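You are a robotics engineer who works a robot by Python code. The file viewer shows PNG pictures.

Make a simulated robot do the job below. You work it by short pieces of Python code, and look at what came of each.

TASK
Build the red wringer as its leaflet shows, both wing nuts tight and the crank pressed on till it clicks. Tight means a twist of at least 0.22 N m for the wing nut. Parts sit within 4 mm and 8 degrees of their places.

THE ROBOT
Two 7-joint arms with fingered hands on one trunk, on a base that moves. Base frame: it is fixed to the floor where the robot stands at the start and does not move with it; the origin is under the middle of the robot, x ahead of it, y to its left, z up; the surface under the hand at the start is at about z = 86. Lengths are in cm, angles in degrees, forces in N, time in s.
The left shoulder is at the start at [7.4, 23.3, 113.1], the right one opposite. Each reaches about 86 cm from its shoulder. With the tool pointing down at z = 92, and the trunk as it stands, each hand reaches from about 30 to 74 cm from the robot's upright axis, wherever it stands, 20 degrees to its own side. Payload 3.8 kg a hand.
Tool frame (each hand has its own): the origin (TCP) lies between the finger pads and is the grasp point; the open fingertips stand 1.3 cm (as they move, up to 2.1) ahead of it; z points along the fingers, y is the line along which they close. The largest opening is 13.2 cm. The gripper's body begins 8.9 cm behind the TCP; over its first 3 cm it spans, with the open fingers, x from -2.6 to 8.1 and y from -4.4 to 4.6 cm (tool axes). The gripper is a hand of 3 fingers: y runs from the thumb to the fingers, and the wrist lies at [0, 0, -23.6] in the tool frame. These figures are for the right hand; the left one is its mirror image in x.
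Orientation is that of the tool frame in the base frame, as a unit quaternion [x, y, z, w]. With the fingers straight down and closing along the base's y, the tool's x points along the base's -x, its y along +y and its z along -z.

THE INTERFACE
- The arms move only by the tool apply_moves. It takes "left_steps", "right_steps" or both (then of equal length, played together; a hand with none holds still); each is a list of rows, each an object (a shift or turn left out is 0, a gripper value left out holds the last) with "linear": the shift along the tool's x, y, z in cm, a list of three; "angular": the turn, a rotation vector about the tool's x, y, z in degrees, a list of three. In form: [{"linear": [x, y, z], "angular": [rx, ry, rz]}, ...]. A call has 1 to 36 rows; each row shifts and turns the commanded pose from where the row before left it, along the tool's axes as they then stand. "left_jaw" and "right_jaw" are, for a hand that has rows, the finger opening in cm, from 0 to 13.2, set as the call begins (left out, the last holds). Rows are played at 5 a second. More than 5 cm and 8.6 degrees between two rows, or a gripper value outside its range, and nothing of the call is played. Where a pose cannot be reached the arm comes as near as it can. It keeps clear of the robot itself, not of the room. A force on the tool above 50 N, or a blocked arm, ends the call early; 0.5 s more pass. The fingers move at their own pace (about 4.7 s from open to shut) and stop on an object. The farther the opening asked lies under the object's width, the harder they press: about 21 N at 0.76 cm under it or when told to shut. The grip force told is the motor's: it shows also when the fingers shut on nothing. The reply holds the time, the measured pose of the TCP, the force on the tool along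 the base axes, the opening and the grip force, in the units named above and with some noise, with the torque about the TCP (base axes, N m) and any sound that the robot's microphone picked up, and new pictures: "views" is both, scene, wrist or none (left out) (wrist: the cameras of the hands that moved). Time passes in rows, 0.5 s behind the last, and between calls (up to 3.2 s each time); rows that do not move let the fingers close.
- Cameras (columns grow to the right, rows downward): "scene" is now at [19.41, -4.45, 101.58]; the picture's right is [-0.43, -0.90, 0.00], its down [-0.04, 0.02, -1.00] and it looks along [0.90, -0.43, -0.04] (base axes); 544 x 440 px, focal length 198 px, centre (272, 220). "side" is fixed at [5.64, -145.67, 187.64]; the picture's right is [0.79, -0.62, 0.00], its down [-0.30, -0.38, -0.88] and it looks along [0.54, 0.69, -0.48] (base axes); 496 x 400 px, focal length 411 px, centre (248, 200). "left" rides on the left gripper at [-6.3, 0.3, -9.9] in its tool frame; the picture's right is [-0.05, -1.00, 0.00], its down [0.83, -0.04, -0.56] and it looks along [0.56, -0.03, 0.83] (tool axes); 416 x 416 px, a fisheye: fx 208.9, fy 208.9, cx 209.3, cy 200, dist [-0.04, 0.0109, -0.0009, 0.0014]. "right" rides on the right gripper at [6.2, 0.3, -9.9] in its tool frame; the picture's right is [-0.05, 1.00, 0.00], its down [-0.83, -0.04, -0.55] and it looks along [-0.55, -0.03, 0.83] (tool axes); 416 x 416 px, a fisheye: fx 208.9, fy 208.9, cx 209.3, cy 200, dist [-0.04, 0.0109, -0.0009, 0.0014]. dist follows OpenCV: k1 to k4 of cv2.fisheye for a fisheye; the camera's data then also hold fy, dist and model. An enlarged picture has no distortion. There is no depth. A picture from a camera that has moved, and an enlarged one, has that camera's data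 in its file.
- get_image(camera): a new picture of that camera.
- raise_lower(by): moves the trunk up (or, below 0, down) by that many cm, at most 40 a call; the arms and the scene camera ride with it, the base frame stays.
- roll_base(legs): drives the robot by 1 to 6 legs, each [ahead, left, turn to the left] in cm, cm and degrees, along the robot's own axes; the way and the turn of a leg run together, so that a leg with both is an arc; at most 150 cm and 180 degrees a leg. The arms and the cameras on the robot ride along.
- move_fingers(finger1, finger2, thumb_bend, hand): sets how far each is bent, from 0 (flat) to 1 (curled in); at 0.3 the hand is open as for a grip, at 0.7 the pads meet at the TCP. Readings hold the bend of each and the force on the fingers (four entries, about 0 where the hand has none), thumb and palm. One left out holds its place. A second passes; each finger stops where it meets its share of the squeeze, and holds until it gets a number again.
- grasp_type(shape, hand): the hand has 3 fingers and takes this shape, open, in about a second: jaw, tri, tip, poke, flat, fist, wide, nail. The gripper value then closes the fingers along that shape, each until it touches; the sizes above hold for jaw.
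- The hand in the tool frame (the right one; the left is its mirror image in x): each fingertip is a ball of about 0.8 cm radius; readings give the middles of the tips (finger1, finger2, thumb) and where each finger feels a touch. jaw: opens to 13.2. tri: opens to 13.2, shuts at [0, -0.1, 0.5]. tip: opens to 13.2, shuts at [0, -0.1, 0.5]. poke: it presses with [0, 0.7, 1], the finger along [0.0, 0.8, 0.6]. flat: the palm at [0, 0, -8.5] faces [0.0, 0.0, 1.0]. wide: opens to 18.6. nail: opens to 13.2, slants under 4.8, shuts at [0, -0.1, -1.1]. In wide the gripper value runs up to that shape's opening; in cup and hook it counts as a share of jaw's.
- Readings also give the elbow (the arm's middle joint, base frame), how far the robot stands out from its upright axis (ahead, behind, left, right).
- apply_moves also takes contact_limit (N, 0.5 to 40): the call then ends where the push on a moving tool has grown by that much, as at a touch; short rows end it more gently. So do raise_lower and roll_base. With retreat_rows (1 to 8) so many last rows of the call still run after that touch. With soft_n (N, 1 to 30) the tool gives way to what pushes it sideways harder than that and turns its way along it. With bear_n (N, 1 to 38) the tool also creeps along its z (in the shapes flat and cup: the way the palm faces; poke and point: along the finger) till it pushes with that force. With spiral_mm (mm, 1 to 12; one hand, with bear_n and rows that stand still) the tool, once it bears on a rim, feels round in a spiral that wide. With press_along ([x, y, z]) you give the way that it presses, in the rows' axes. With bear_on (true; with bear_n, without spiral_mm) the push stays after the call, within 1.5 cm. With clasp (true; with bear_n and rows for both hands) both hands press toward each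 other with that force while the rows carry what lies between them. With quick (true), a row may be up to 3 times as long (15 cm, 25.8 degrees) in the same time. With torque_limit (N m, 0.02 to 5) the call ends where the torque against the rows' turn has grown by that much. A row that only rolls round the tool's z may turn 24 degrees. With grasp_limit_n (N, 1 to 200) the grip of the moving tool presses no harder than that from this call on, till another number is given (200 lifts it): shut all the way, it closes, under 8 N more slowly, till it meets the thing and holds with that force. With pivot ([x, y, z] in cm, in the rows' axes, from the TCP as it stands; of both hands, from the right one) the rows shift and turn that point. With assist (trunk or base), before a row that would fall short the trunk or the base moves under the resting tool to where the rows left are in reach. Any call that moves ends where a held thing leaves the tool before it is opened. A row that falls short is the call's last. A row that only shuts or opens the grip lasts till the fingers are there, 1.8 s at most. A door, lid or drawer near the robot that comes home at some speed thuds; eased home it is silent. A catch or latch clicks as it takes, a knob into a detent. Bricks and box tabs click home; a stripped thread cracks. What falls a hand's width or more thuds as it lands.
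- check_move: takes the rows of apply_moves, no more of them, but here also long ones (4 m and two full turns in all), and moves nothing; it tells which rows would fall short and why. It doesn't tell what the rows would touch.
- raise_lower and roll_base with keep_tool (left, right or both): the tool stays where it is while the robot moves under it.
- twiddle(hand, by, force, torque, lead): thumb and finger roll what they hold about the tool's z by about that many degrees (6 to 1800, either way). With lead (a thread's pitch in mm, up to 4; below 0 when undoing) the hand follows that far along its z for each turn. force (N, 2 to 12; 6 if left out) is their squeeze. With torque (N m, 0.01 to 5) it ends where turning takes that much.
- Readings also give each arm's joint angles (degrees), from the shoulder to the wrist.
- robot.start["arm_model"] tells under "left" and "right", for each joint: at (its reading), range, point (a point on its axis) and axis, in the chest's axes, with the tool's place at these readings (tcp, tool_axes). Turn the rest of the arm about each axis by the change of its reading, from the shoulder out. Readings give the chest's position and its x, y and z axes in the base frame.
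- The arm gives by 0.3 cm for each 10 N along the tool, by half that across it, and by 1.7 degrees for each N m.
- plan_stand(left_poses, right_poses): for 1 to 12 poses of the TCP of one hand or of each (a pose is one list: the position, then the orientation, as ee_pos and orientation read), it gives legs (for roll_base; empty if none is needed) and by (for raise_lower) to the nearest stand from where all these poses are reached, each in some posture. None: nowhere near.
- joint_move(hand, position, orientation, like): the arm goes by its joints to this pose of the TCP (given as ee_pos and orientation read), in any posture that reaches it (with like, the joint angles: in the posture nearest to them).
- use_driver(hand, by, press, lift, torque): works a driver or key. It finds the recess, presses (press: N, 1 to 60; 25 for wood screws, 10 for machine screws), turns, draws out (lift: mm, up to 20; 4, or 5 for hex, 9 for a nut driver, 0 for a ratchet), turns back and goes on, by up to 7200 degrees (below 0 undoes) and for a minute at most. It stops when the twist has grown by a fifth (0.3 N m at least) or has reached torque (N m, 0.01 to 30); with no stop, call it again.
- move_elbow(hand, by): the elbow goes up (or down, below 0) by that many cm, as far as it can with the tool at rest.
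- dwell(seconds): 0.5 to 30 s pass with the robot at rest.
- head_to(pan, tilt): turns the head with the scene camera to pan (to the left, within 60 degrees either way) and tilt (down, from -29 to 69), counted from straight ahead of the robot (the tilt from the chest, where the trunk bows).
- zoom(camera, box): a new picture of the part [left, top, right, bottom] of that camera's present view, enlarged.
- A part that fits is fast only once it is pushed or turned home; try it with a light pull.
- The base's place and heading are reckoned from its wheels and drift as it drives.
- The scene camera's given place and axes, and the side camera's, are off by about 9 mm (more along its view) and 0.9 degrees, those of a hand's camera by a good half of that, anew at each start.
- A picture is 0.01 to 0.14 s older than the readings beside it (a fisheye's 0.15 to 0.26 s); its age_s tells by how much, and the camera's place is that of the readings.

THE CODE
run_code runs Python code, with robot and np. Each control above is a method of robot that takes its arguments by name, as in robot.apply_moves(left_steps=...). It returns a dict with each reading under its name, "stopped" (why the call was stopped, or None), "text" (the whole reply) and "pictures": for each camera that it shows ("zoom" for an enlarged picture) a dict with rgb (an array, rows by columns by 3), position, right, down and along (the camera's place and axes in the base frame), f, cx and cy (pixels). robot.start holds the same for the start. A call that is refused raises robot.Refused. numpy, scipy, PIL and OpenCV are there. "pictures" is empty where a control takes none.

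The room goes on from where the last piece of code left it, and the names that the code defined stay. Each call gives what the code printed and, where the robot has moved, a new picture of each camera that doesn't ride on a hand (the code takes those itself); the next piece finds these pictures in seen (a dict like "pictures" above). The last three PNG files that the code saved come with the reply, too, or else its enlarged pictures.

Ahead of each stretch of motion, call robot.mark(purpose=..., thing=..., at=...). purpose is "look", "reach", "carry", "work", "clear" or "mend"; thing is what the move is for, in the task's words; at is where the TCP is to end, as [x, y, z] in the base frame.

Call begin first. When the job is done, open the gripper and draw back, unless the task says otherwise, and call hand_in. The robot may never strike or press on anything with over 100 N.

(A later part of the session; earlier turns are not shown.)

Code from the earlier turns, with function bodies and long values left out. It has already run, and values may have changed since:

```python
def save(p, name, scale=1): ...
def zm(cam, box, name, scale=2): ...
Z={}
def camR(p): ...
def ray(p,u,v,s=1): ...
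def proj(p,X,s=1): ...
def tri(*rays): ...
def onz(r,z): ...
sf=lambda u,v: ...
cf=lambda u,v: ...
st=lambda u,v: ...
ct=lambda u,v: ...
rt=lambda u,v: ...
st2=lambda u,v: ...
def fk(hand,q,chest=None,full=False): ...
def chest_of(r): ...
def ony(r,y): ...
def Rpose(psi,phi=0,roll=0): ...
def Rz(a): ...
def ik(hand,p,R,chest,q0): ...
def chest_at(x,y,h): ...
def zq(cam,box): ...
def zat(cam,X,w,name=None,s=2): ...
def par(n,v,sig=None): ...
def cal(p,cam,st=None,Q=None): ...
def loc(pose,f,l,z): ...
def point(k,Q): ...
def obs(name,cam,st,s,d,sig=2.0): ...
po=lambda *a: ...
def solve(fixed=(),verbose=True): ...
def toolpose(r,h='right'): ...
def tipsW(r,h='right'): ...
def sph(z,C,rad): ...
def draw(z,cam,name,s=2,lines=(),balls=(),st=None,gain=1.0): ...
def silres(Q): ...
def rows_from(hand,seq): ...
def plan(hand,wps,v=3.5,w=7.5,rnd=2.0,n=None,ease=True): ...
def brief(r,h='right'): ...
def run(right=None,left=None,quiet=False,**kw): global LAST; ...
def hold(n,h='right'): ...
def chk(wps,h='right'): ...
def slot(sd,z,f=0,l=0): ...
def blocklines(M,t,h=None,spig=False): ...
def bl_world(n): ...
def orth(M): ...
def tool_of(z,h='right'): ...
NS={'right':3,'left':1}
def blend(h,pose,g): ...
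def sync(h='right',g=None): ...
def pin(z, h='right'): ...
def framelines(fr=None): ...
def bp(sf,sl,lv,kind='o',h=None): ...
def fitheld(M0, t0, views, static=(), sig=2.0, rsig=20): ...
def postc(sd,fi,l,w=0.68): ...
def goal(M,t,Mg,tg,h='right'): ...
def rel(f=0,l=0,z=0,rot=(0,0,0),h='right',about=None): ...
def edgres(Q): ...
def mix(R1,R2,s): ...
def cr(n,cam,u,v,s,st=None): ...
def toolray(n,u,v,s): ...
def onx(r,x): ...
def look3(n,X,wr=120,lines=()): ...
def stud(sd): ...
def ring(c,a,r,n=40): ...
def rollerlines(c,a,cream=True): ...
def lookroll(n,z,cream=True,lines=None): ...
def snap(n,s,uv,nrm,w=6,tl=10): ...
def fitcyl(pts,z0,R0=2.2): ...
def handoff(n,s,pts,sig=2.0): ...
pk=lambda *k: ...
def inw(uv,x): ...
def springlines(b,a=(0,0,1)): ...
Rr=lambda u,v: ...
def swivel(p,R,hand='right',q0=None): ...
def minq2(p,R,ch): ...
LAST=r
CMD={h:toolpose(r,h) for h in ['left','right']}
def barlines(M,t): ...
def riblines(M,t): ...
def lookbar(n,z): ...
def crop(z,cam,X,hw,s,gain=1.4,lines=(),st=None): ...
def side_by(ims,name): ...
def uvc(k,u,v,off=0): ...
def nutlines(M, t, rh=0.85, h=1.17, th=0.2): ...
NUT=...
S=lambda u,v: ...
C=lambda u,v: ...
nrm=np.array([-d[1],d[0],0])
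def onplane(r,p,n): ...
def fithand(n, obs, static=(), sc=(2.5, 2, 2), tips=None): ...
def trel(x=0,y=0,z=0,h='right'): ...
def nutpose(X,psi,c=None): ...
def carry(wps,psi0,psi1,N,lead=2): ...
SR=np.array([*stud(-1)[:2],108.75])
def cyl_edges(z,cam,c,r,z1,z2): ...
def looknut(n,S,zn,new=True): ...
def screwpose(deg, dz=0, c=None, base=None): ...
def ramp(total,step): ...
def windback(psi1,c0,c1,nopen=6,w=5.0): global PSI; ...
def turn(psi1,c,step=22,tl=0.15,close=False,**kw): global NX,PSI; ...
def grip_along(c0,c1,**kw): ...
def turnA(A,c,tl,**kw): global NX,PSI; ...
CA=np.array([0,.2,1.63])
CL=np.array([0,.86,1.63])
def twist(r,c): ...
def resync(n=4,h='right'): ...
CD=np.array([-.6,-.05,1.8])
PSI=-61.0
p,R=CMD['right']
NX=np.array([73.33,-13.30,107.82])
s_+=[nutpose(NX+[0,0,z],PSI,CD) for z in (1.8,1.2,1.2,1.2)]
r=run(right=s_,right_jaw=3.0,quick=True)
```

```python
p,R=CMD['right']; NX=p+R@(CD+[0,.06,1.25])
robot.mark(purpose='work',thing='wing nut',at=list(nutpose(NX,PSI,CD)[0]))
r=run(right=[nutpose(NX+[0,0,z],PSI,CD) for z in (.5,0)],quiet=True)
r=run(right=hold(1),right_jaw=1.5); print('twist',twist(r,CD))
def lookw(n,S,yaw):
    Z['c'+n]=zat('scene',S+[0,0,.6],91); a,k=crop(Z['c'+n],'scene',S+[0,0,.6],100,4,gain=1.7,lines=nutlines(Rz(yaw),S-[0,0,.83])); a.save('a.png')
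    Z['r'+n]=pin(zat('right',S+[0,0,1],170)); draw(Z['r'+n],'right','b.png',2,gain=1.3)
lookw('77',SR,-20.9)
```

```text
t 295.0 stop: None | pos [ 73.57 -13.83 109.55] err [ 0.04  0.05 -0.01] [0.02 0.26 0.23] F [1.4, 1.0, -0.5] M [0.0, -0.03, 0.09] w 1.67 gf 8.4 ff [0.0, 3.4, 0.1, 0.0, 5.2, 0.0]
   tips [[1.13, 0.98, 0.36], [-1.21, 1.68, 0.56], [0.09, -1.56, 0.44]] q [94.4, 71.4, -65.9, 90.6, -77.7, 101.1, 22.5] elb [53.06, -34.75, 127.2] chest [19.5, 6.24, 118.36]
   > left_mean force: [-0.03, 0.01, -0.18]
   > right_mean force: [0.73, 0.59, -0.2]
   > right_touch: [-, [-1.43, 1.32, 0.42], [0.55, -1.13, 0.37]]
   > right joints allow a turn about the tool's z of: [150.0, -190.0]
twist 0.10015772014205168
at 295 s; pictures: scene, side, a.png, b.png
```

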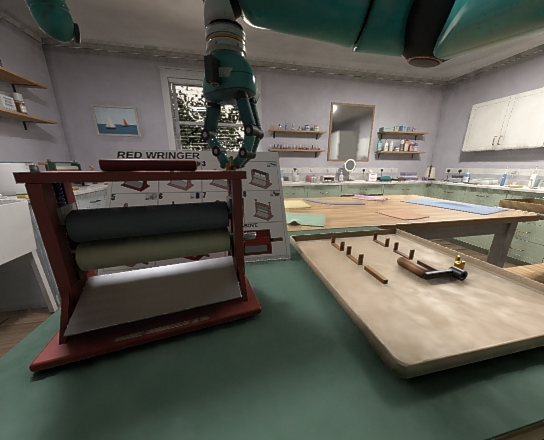

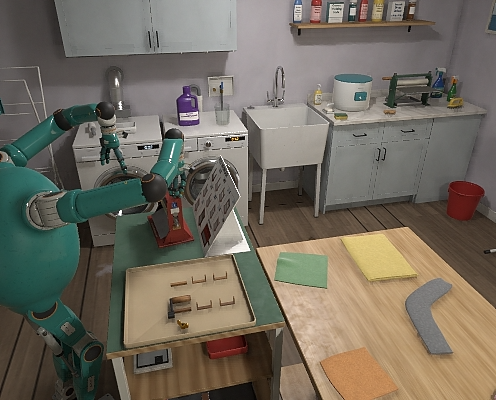

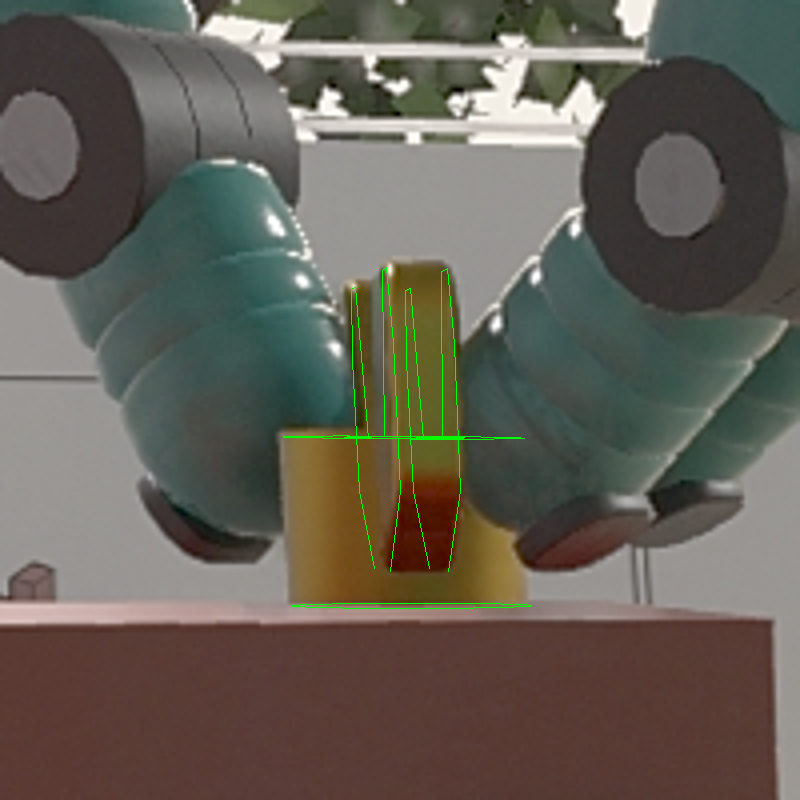

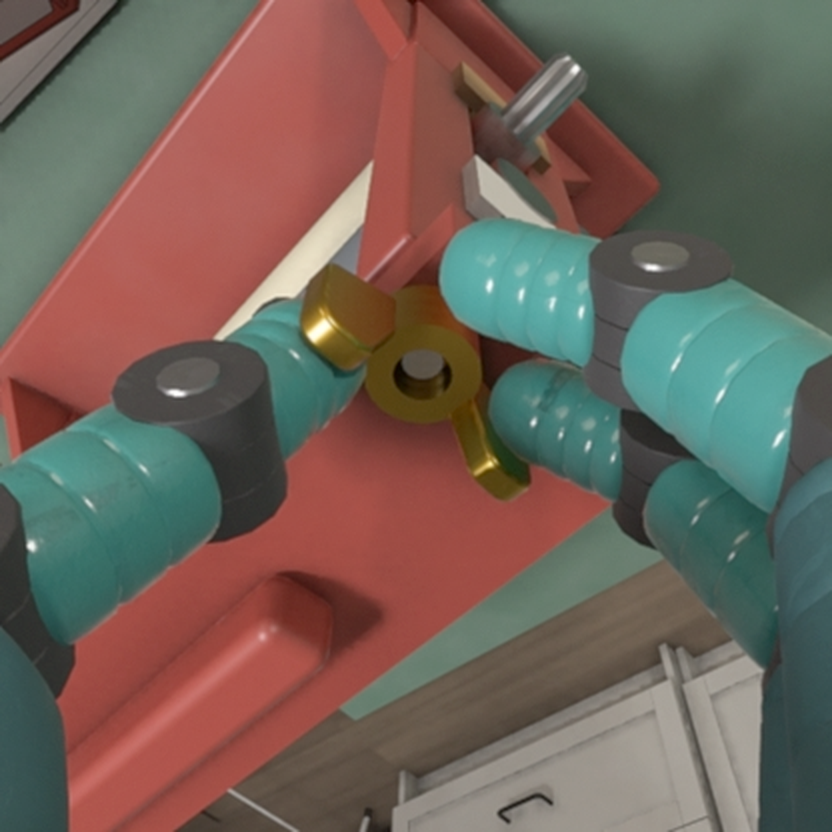

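```python
r=turnA(np.cumsum([.5,1]+[1.5]*9),CD,0.25,right_jaw=0.8); print('twist',twist(r,CD))
lookw('78',SR,-20.9)
```

```text
t 300.0 stop: stopped in row 11 (right hand): the torque grew by the amount asked; the commanded pose is now the measured one | pos [ 73.53 -13.83 109.57] err [0. 0. 0.] [0. 0. 0.] F [2.2, -0.8, 0.0] M [0.02, 0.04, 0.3] w 1.31 gf 13.2 ff [0.0, 10.3, 0.0, 0.1, 11.6, 0.0]
   tips [[1.16, 0.23, 0.09], [-1.21, 1.68, 0.56], [-0.06, -1.54, 0.34]] q [94.5, 71.7, -66.1, 91.0, -77.6, 100.6, 34.4] elb [53.12, -34.64, 126.99] chest [19.49, 6.22, 118.36]
   > right_touch: [-, [-1.57, 1.22, 0.44], [0.41, -1.01, 0.39]]
   > right joints allow a turn about the tool's z of: [140.0, -200.0]
   > stopped in row 11 (right hand): the torque grew by the amount asked; the commanded pose is now the measured one
turned 10.433674635673782 psi -71.43367463567378
twist 0.3117141094353992
at 300 s; pictures: scene, side, a.png, b.png
```

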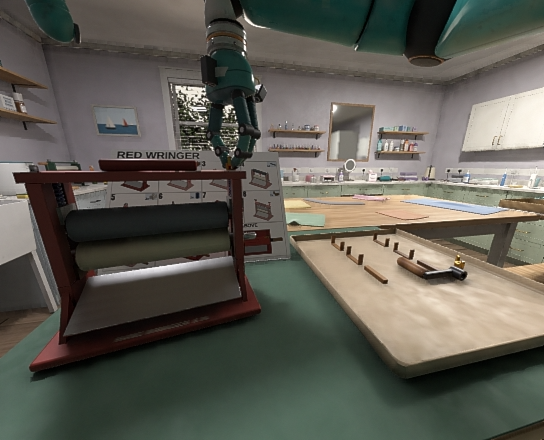

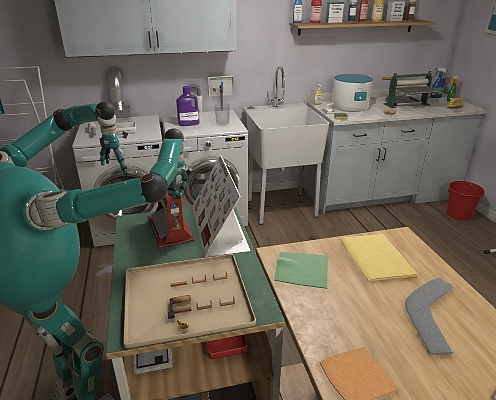

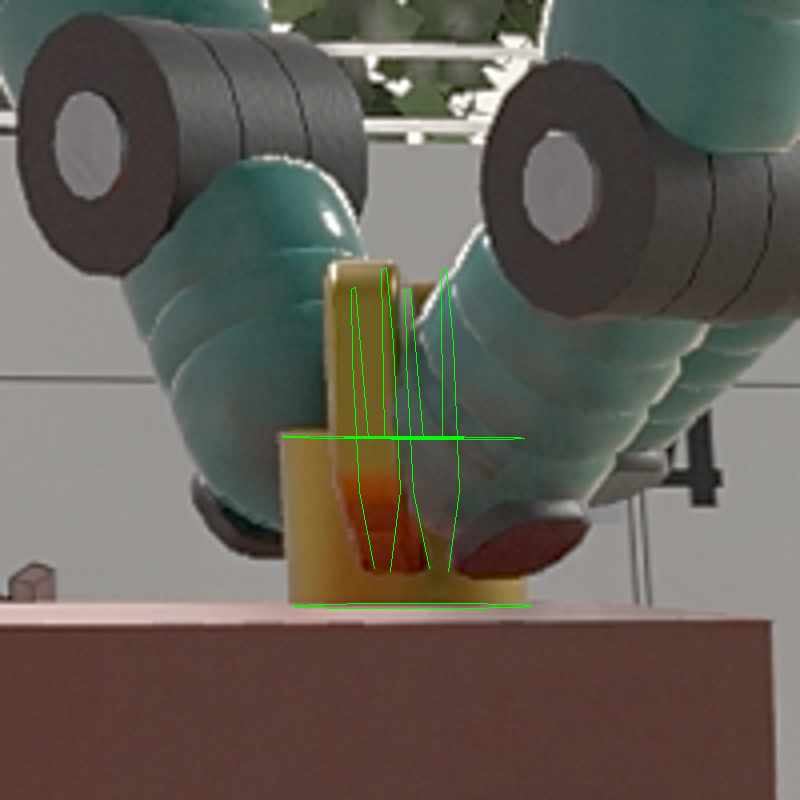

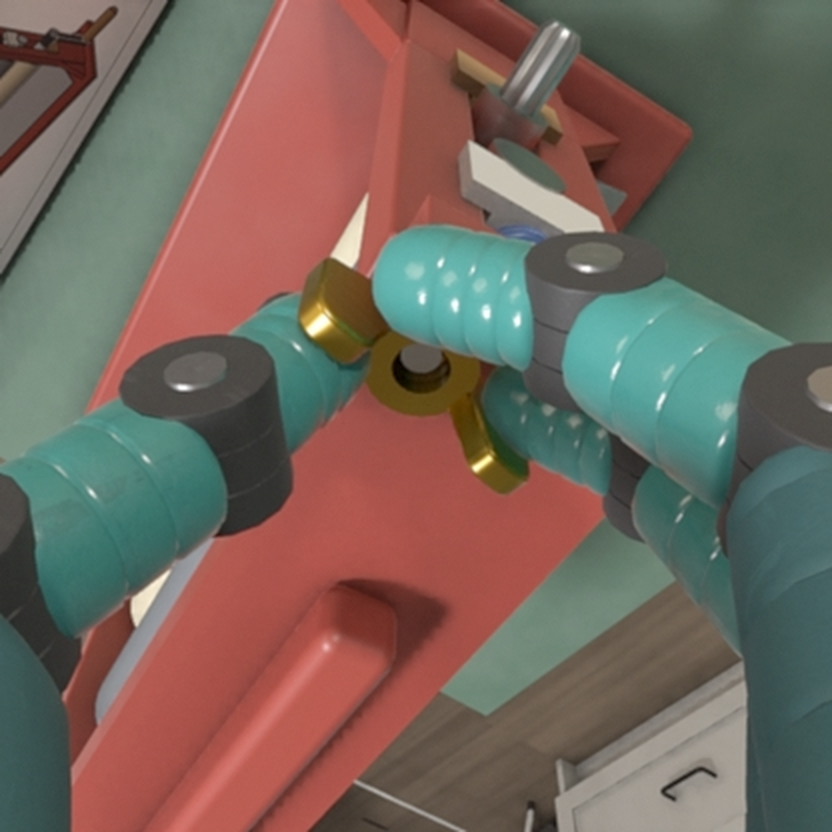

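```python
g=robot.get_image(camera='right'); print(list(g.keys()))
if 'right_torque' in g:
    T=[twist(robot.get_image(camera='right'),CD) for _ in range(8)]; print(np.round(T,3),np.mean(T))
else:
    T=[]
    for _ in range(2): r=robot.dwell(seconds=0.5); LAST=r; T.append(twist(r,CD)); print(r['right_finger forces'],r['right_torque'])
    print(T)
```

```text
['stopped', 'text', 'taken', 'pictures']
[0.0, 10.5, 0.0, 0.0, 11.6, 0.1] [0.02, 0.07, 0.32]
[0.0, 10.5, 0.0, 0.0, 11.5, 0.0] [0.02, 0.02, 0.3]
[np.float64(0.328914046594193), np.float64(0.3131505448960511)]
at 301 s; pictures: scene, side
```

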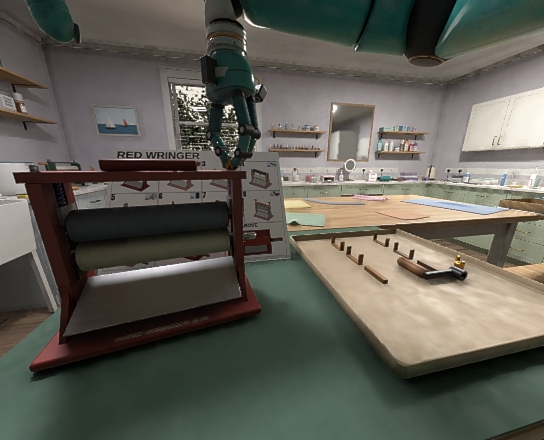

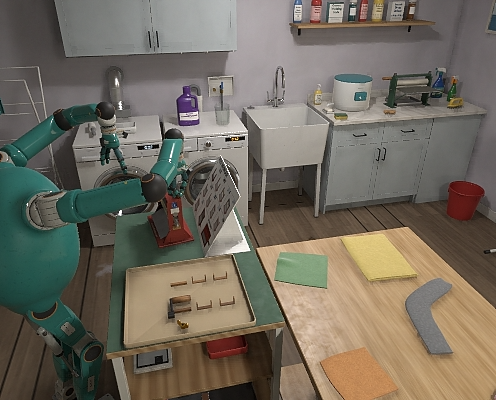

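```python
resync(); p,R=CMD['right']
Rn=Rpose(-64.6); CN=np.array([0,.2,1.47]); N2=NUT['n2'][1]=None if False else None
```

```text
spread [0.02 0.02 0.01]
CMD [ 73.57 -13.8  109.59]
Traceback (most recent call last):
  File "code116", line 2, in <module>
    Rn=Rpose(-64.6); CN=np.array([0,.2,1.47]); N2=NUT['n2'][1]=None if False else None
                                                  ~~~~~~~~~^^^
TypeError: 'tuple' object does not support item assignment
at 301 s; pictures: none, as the robot has not moved
```

```python
p,R=CMD['right']; N2=np.array([48.47,-56.58,86.45]); NUT['n2']=(Rz(-64.6),N2)
Rn=Rpose(-64.6); CN=np.array([0,.2,1.47]); G2=N2-Rn@CN; H=G2-[0.1,-0.2,0]+[0,0,3.2]
wps=[(p+[0,0,3],R),(p+[-3,-6,3.5],R),(H+[3,5,8],Rn),(H+[0,0,2.5],Rn),(H,Rn)]
s_=plan('right',wps,v=4.0,rnd=1.2); t_=robot.check_move(right_steps=rows_from('right',s_))['text']; print(t_); print(np.array([q for q,_ in s_[:4]])-p)
if t_.startswith('every row'):
    robot.mark(purpose='clear',thing='wing nut',at=list(p+[0,0,2.4]))
    r=run(right=hold(3)+[(p+[0,0,.8],R),(p+[0,0,2.4],R)],right_jaw=2.8,quiet=True)
    if not r['stopped']:
        robot.mark(purpose='reach',thing='wing nut',at=list(G2))
        s_=plan('right',wps[1:],v=4.0); r=run(right=s_+[s_[-1]]*2); sync()
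        look3('80',N2+[0,0,2],wr=130,lines=nutlines(*NUT['n2']))
```

```text
every row is in reach
right fingertips at the last pose, as now bent (base frame): [[48.3, -57.2, 91.1], [46.0, -55.6, 90.7], [49.4, -55.4, 90.8]]
[[-0.06 -0.11  1.82]
 [-1.25 -2.51  3.2 ]
 [-2.99 -5.91  3.3 ]
 [-4.85 -9.06  2.14]]
t 307.1 stop: None | pos [ 48.11 -56.05  91.32] err [-0.44  0.24  0.2 ] [-0.04  0.16 -0.65] F [-0.1, 0.1, -0.1] M [-0.01, 0.0, 0.01] w 2.71 gf 0.0 ff [0.1, 0.1, 0.1, 0.0, 0.1, 0.0]
   tips [[1.18, 2.11, 0.55], [-1.16, 2.2, 0.49], [-0.07, -2.27, 0.4]] q [70.0, 128.9, -106.1, 99.4, -64.8, 53.8, -41.3] elb [24.98, -46.73, 131.49] chest [19.46, 6.22, 118.36]
   > left_mean force: [-0.15, -0.13, 0.33]
   > right_mean force: [-0.03, -0.43, -0.04]
   > right joints allow a turn about the tool's z of: [220.0, -130.0]
sync [ 48.41 -56.21  91.19] meas-cmd [-0.42  0.24  0.21] [-0.03  0.1  -0.67]
at 307 s; pictures: scene, side, a.png, b.png, c.png
```

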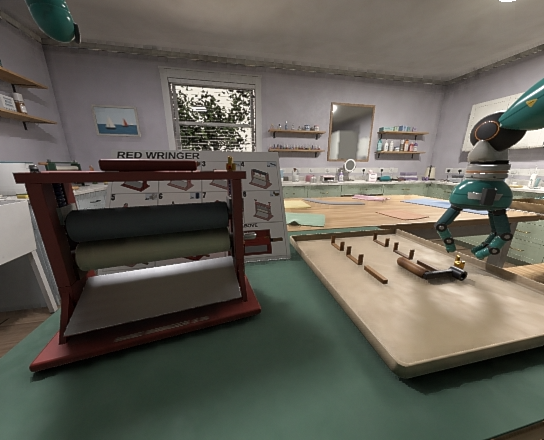

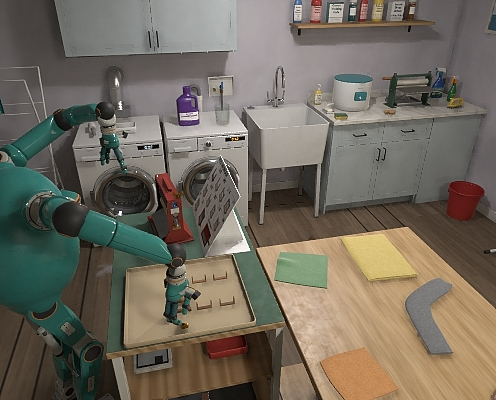

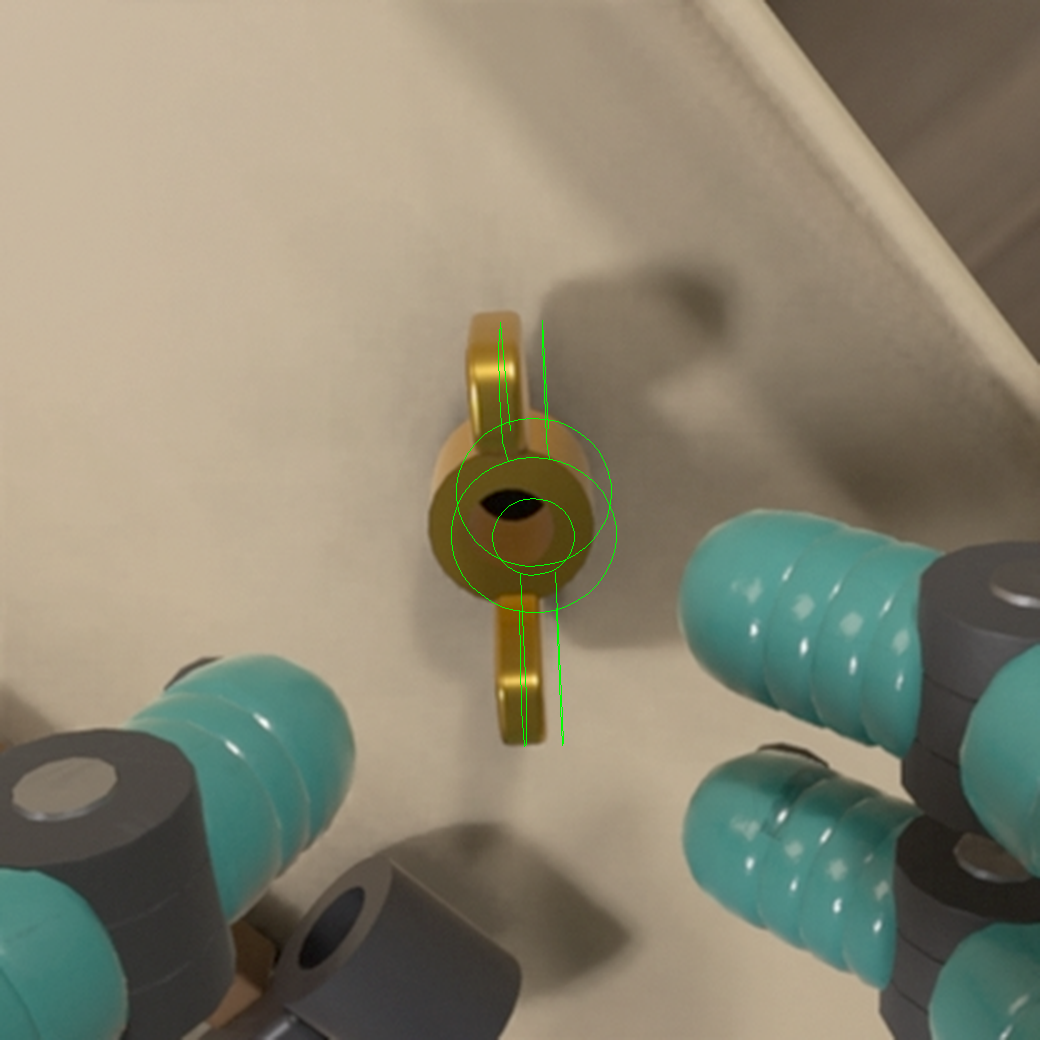

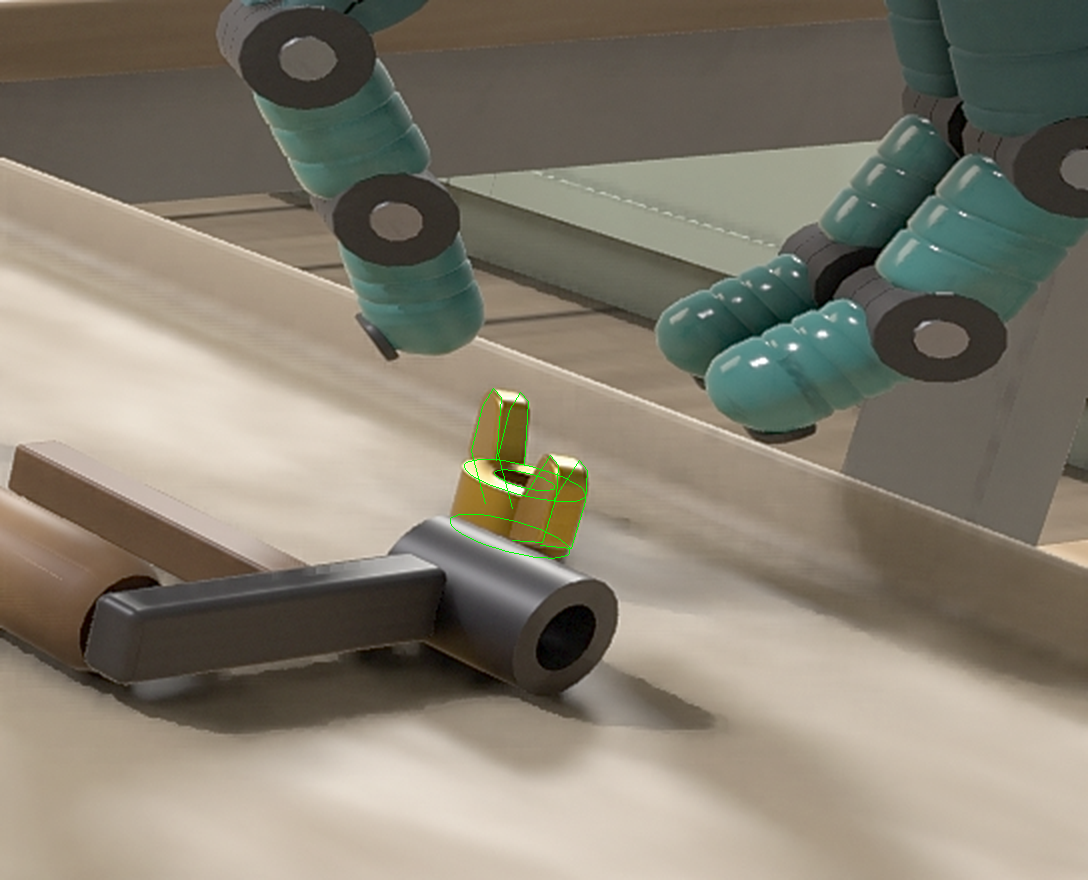

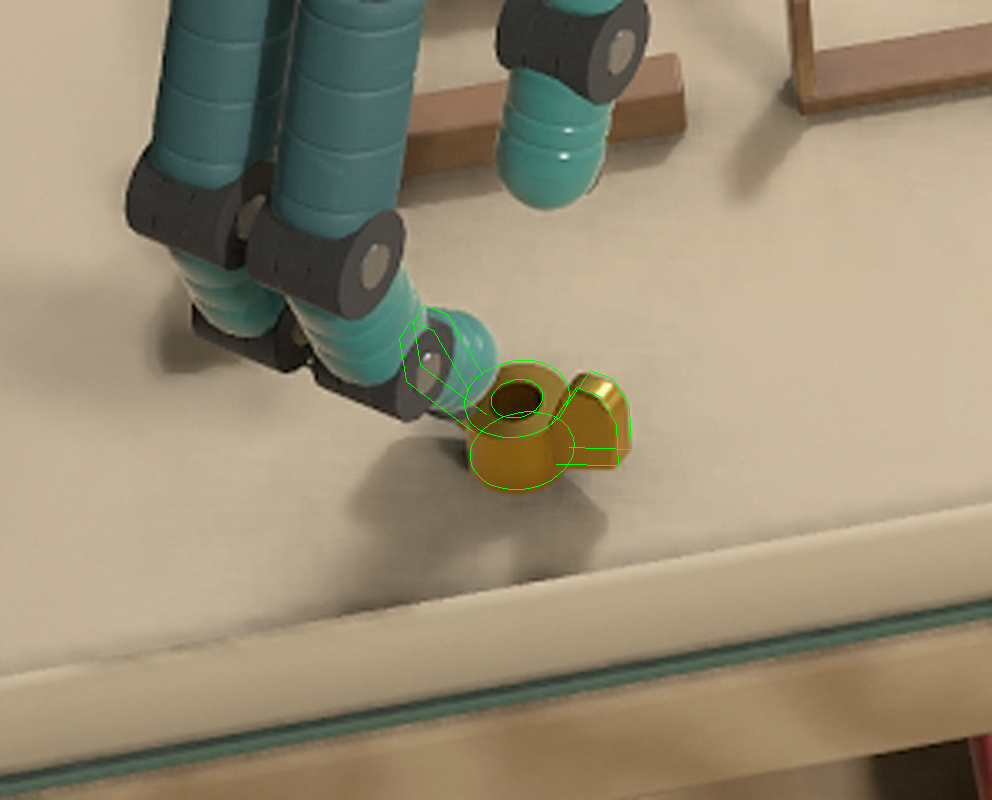

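```python
o=fithand('80',[('s',2,(550,158)),('s',0,(445,360)),('c',2,(422,313)),('c',1,(770,385))],[(N2+[0,0,1.2],(511,527))])
p,R=CMD['right']; print('nut in tool',R.T@(N2-p-o))
print('rim',[(onz(cr('s80','side',*uv,2),88.12)-N2)@nrm for uv in ((0,680),(560,580),(990,504))])
OFF80=o
Z['r80k']=pin(zat('right',(51,-48,88),190)); draw(Z['r80k'],'right','a.png',2.5,gain=1.4)
Z['c80k']=zat('scene',(51,-47,88),91); draw(Z['c80k'],'scene','b.png',2,gain=1.4)
```

```text
hand off [-0.25  0.07  0.05 -0.26  0.14 -0.29] res [-0.52 -0.52  4.1   1.52  1.45 -0.25  0.74  0.86  0.61 -1.41]
nut in tool [ 0.53 -0.09  4.8 ]
rim [np.float64(-4.512907996819411), np.float64(-4.515269917666072), np.float64(-4.533640490680185)]
at 307 s; pictures: a.png, b.png
```

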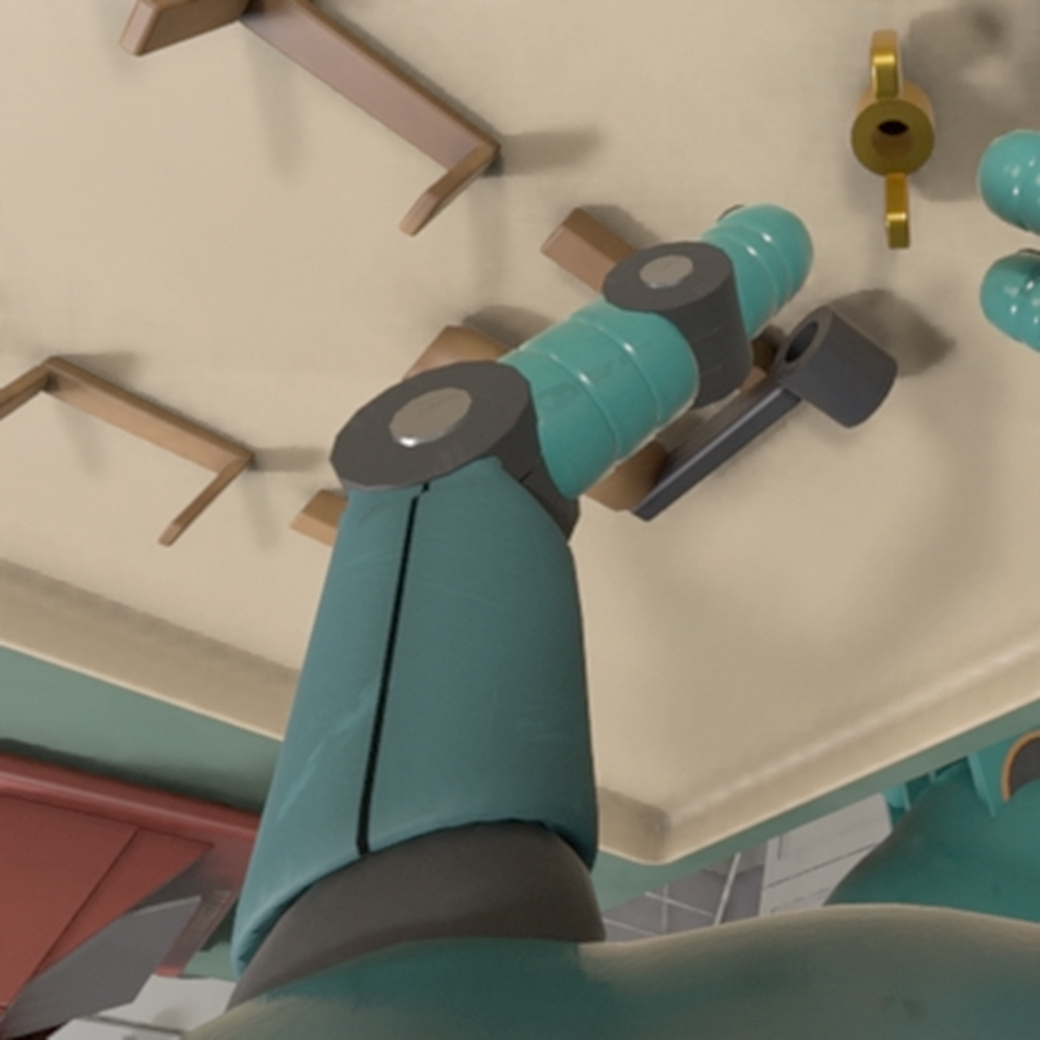

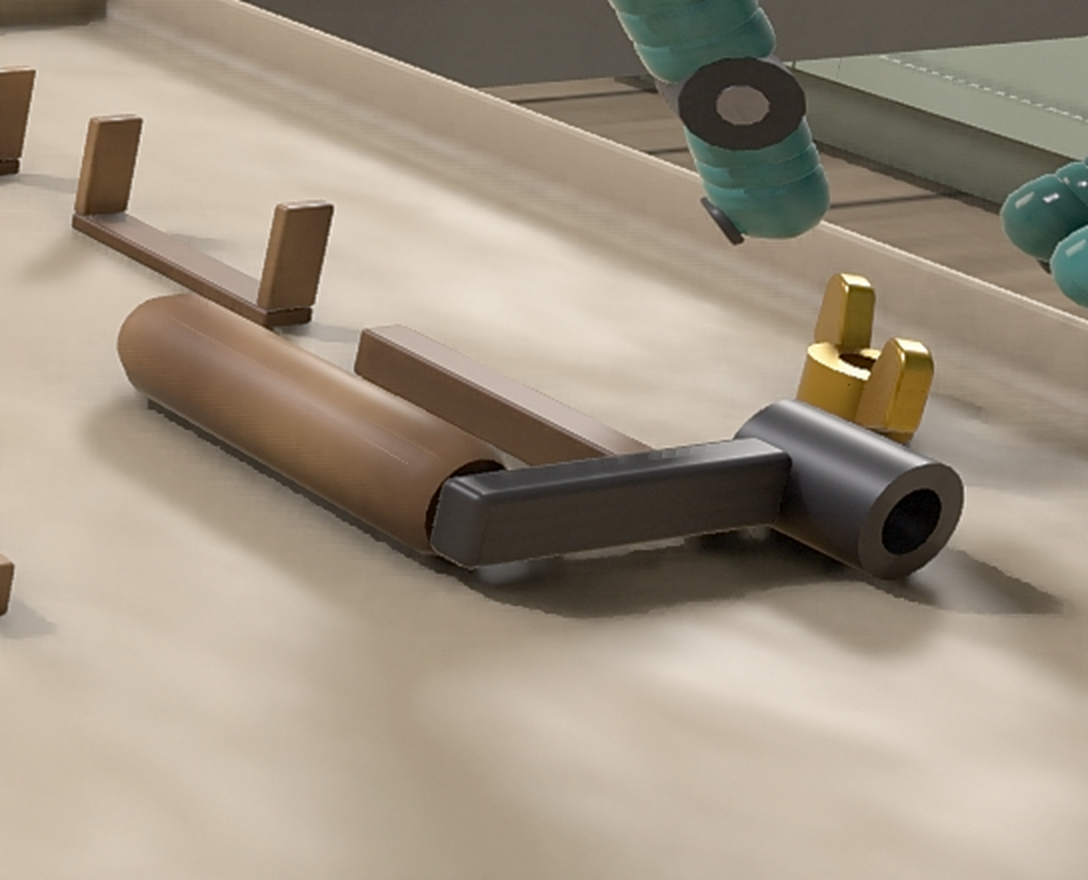

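```python
s_=[trel(.35,-.19,.5),trel(.55,-.29,1.1)]+[trel(.55,-.29,z) for z in (1.8,2.4,2.9,3.18,3.3)]
s_=[(q,Rz(.7)@R_) for q,R_ in s_]
r=run(right=s_+[s_[-1]],contact_limit=2.5); sync()
look3('81',N2+[0,0,1],wr=150,lines=nutlines(*NUT['n2']))
p,R=CMD['right']; draw(Z['r81'],'right','a.png',2.5,gain=1.3,lines=nutlines(R@np.diag([1,-1,-1.]),p+R@[-.12,.2,1.5]))
```

```text
t 309.3 stop: None | pos [ 48.66 -56.37  87.91] err [-0.25  0.22  0.02] [-0.03  0.13 -0.4 ] F [0.5, 0.0, -0.2] M [-0.01, -0.03, 0.02] w 2.71 gf 0.1 ff [0.0, 0.0, 0.0, 0.0, 0.0, 0.1]
   tips [[1.18, 2.11, 0.55], [-1.16, 2.2, 0.49], [-0.07, -2.27, 0.4]] q [68.7, 124.2, -110.3, 96.8, -63.0, 48.1, -43.3] elb [27.46, -46.69, 130.67] chest [19.46, 6.22, 118.36]
   > right joints allow a turn about the tool's z of: [220.0, -130.0]
sync [ 48.83 -56.54  87.91] meas-cmd [-0.31  0.2   0.08] [-0.05  0.09 -0.42]
at 309 s; pictures: scene, side, b.png, c.png, a.png
```

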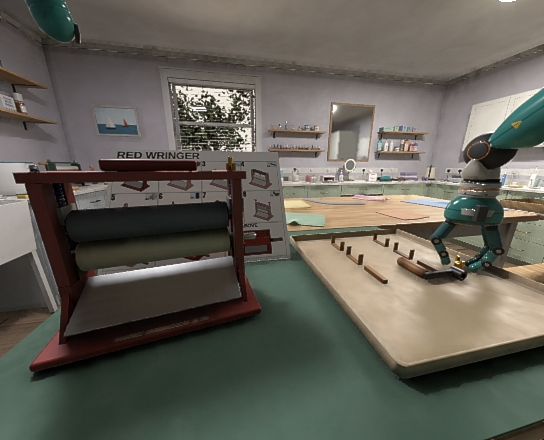

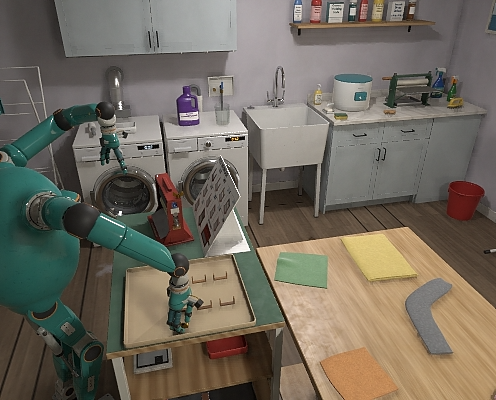

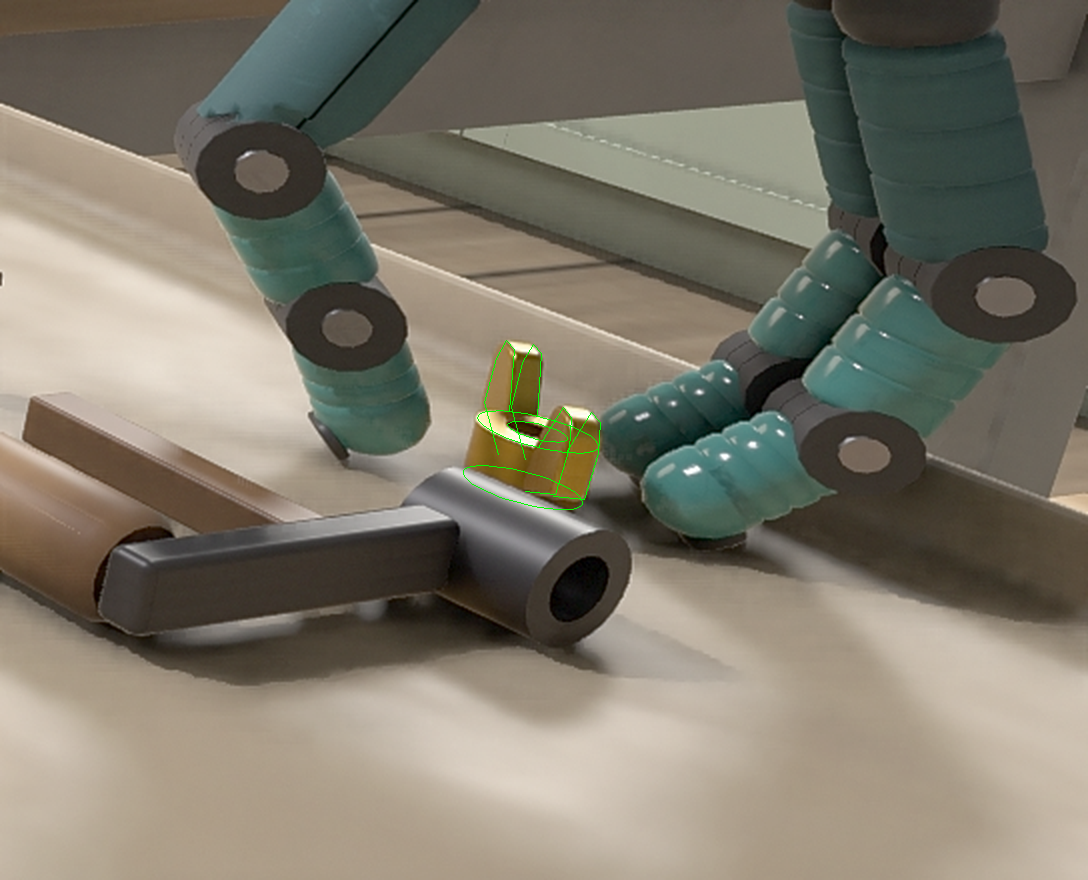

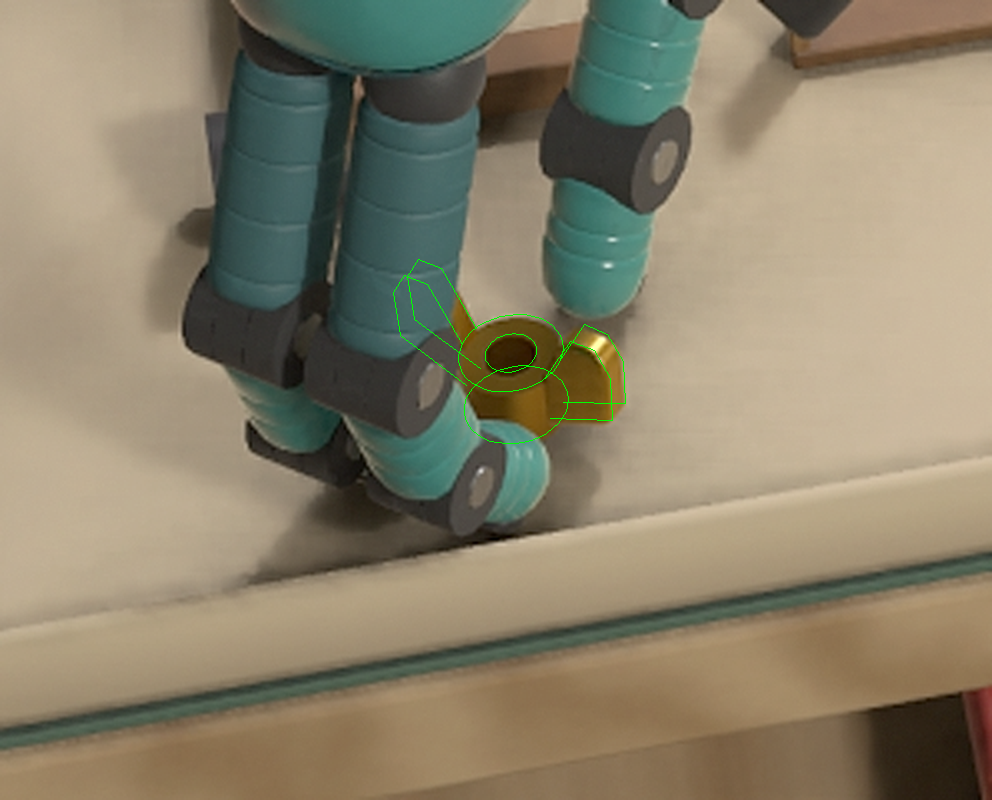

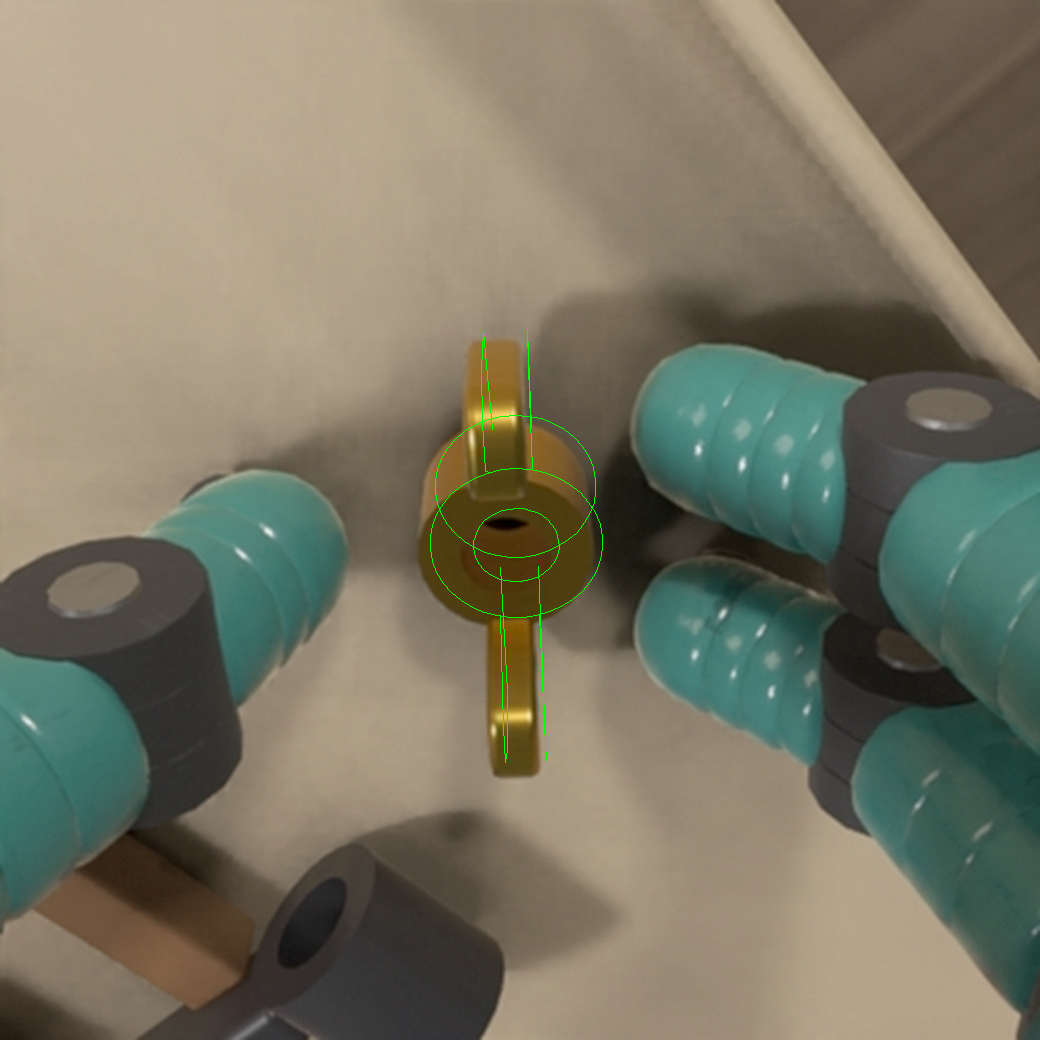

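```python
r=run(right=[trel(-.03,-.08,0)]*6,right_jaw=0,grasp_limit_n=10)
ok=0.7<r['right_grip_width']<1.1 and not r['stopped']
Z['r82']=pin(zat('right',N2+[0,0,1],150)); p,R=CMD['right']; MA=np.diag([1,-1,-1.]); draw(Z['r82'],'right','c.png',2,gain=1.3,lines=nutlines(R@MA,p+R@[-.17,.2,1.47]))
SL=np.array([*stud(1)[:2],108.75]); OFF=np.array([-0.05,0.1,0.05]); X0=p+R@CN
s_=carry([X0+[.5,.3,5],(62,-38,105),(71,-16,114),(74,2,113),SL-OFF+[0,0,2.6],SL-OFF+[0,0,0.7]],np.degrees(np.arctan2(R[1,0],R[0,0])),142,33,lead=2)
t_=robot.check_move(right_steps=rows_from('right',s_))['text']; print(t_); print(np.linalg.norm(np.diff([q for q,_ in s_],axis=0),axis=1).max())
if ok and t_.startswith('every row'):
    robot.mark(purpose='carry',thing='wing nut',at=list(nutpose(SL,142)[0]))
    r=run(right=s_+[s_[-1]]*3); sync()
    looknut('83',SL,109.47)
```

```text
t 311.6 stop: None | pos [ 48.6  -56.39  88.03] err [-0.29  0.09  0.12] [-0.01  0.1  -0.29] F [-0.1, 0.4, -0.5] M [-0.05, 0.0, -0.04] w 0.82 gf 7.0 ff [3.1, 3.1, 0.0, 0.0, 5.6, 0.0]
   tips [[1.2, 1.19, 0.49], [-1.2, 0.97, 0.59], [0.01, -1.4, 0.4]] q [68.7, 124.2, -110.2, 96.9, -63.2, 48.1, -43.0] elb [27.72, -46.81, 130.57] chest [19.47, 6.22, 118.36]
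   > left_mean force: [0.1, -0.33, -0.04]
   > right_mean force: [-0.04, -0.28, -0.2]
   > right_touch: [[0.76, 0.81, 0.53], [-0.76, 0.64, 0.49], [0.15, -0.65, 0.36]]
   > right joints allow a turn about the tool's z of: [220.0, -130.0]
every row is in reach
right fingertips at the last pose, as now bent (base frame): [[75.5, 11.5, 110.4], [77.3, 9.9, 110.4], [74.9, 8.8, 110.5]]
2.7127306608780004
t 318.9 stop: None | pos [ 75.79   9.93 110.88] err [-0.08  0.15  0.01] [ 0.07 -0.15 -0.17] F [0.3, -0.6, 0.0] M [0.0, 0.02, 0.01] w 0.82 gf 7.0 ff [3.2, 2.9, 0.0, 0.0, 5.5, 0.0]
   tips [[1.2, 1.19, 0.49], [-1.2, 0.97, 0.59], [0.01, -1.4, 0.4]] q [107.1, 34.3, -70.4, 61.1, -80.6, 101.3, -170.8] elb [58.91, -14.1, 128.27] chest [19.43, 6.21, 118.39]
   > left_mean force: [0.11, -0.05, -0.31]
   > right_mean force: [-0.03, -0.18, -0.46]
   > right_touch: [[0.81, 0.76, 0.51], [-0.71, 0.6, 0.51], [0.18, -0.64, 0.38]]
   > right joints allow a turn about the tool's z of: [350.0, 0.0]
sync [ 75.85   9.82 110.88] meas-cmd [-0.05  0.15  0.05] [ 0.01 -0.11 -0.25]
scene px per cm x,y,z [array([103.,   0.]), array([-481.,   -2.]), array([ -99., -329.])]
side px per cm x,y,z [array([140., -41.]), array([-72., -52.]), array([ -17., -140.])]
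at 319 s; pictures: scene, side, c.png, a.png, b.png
```

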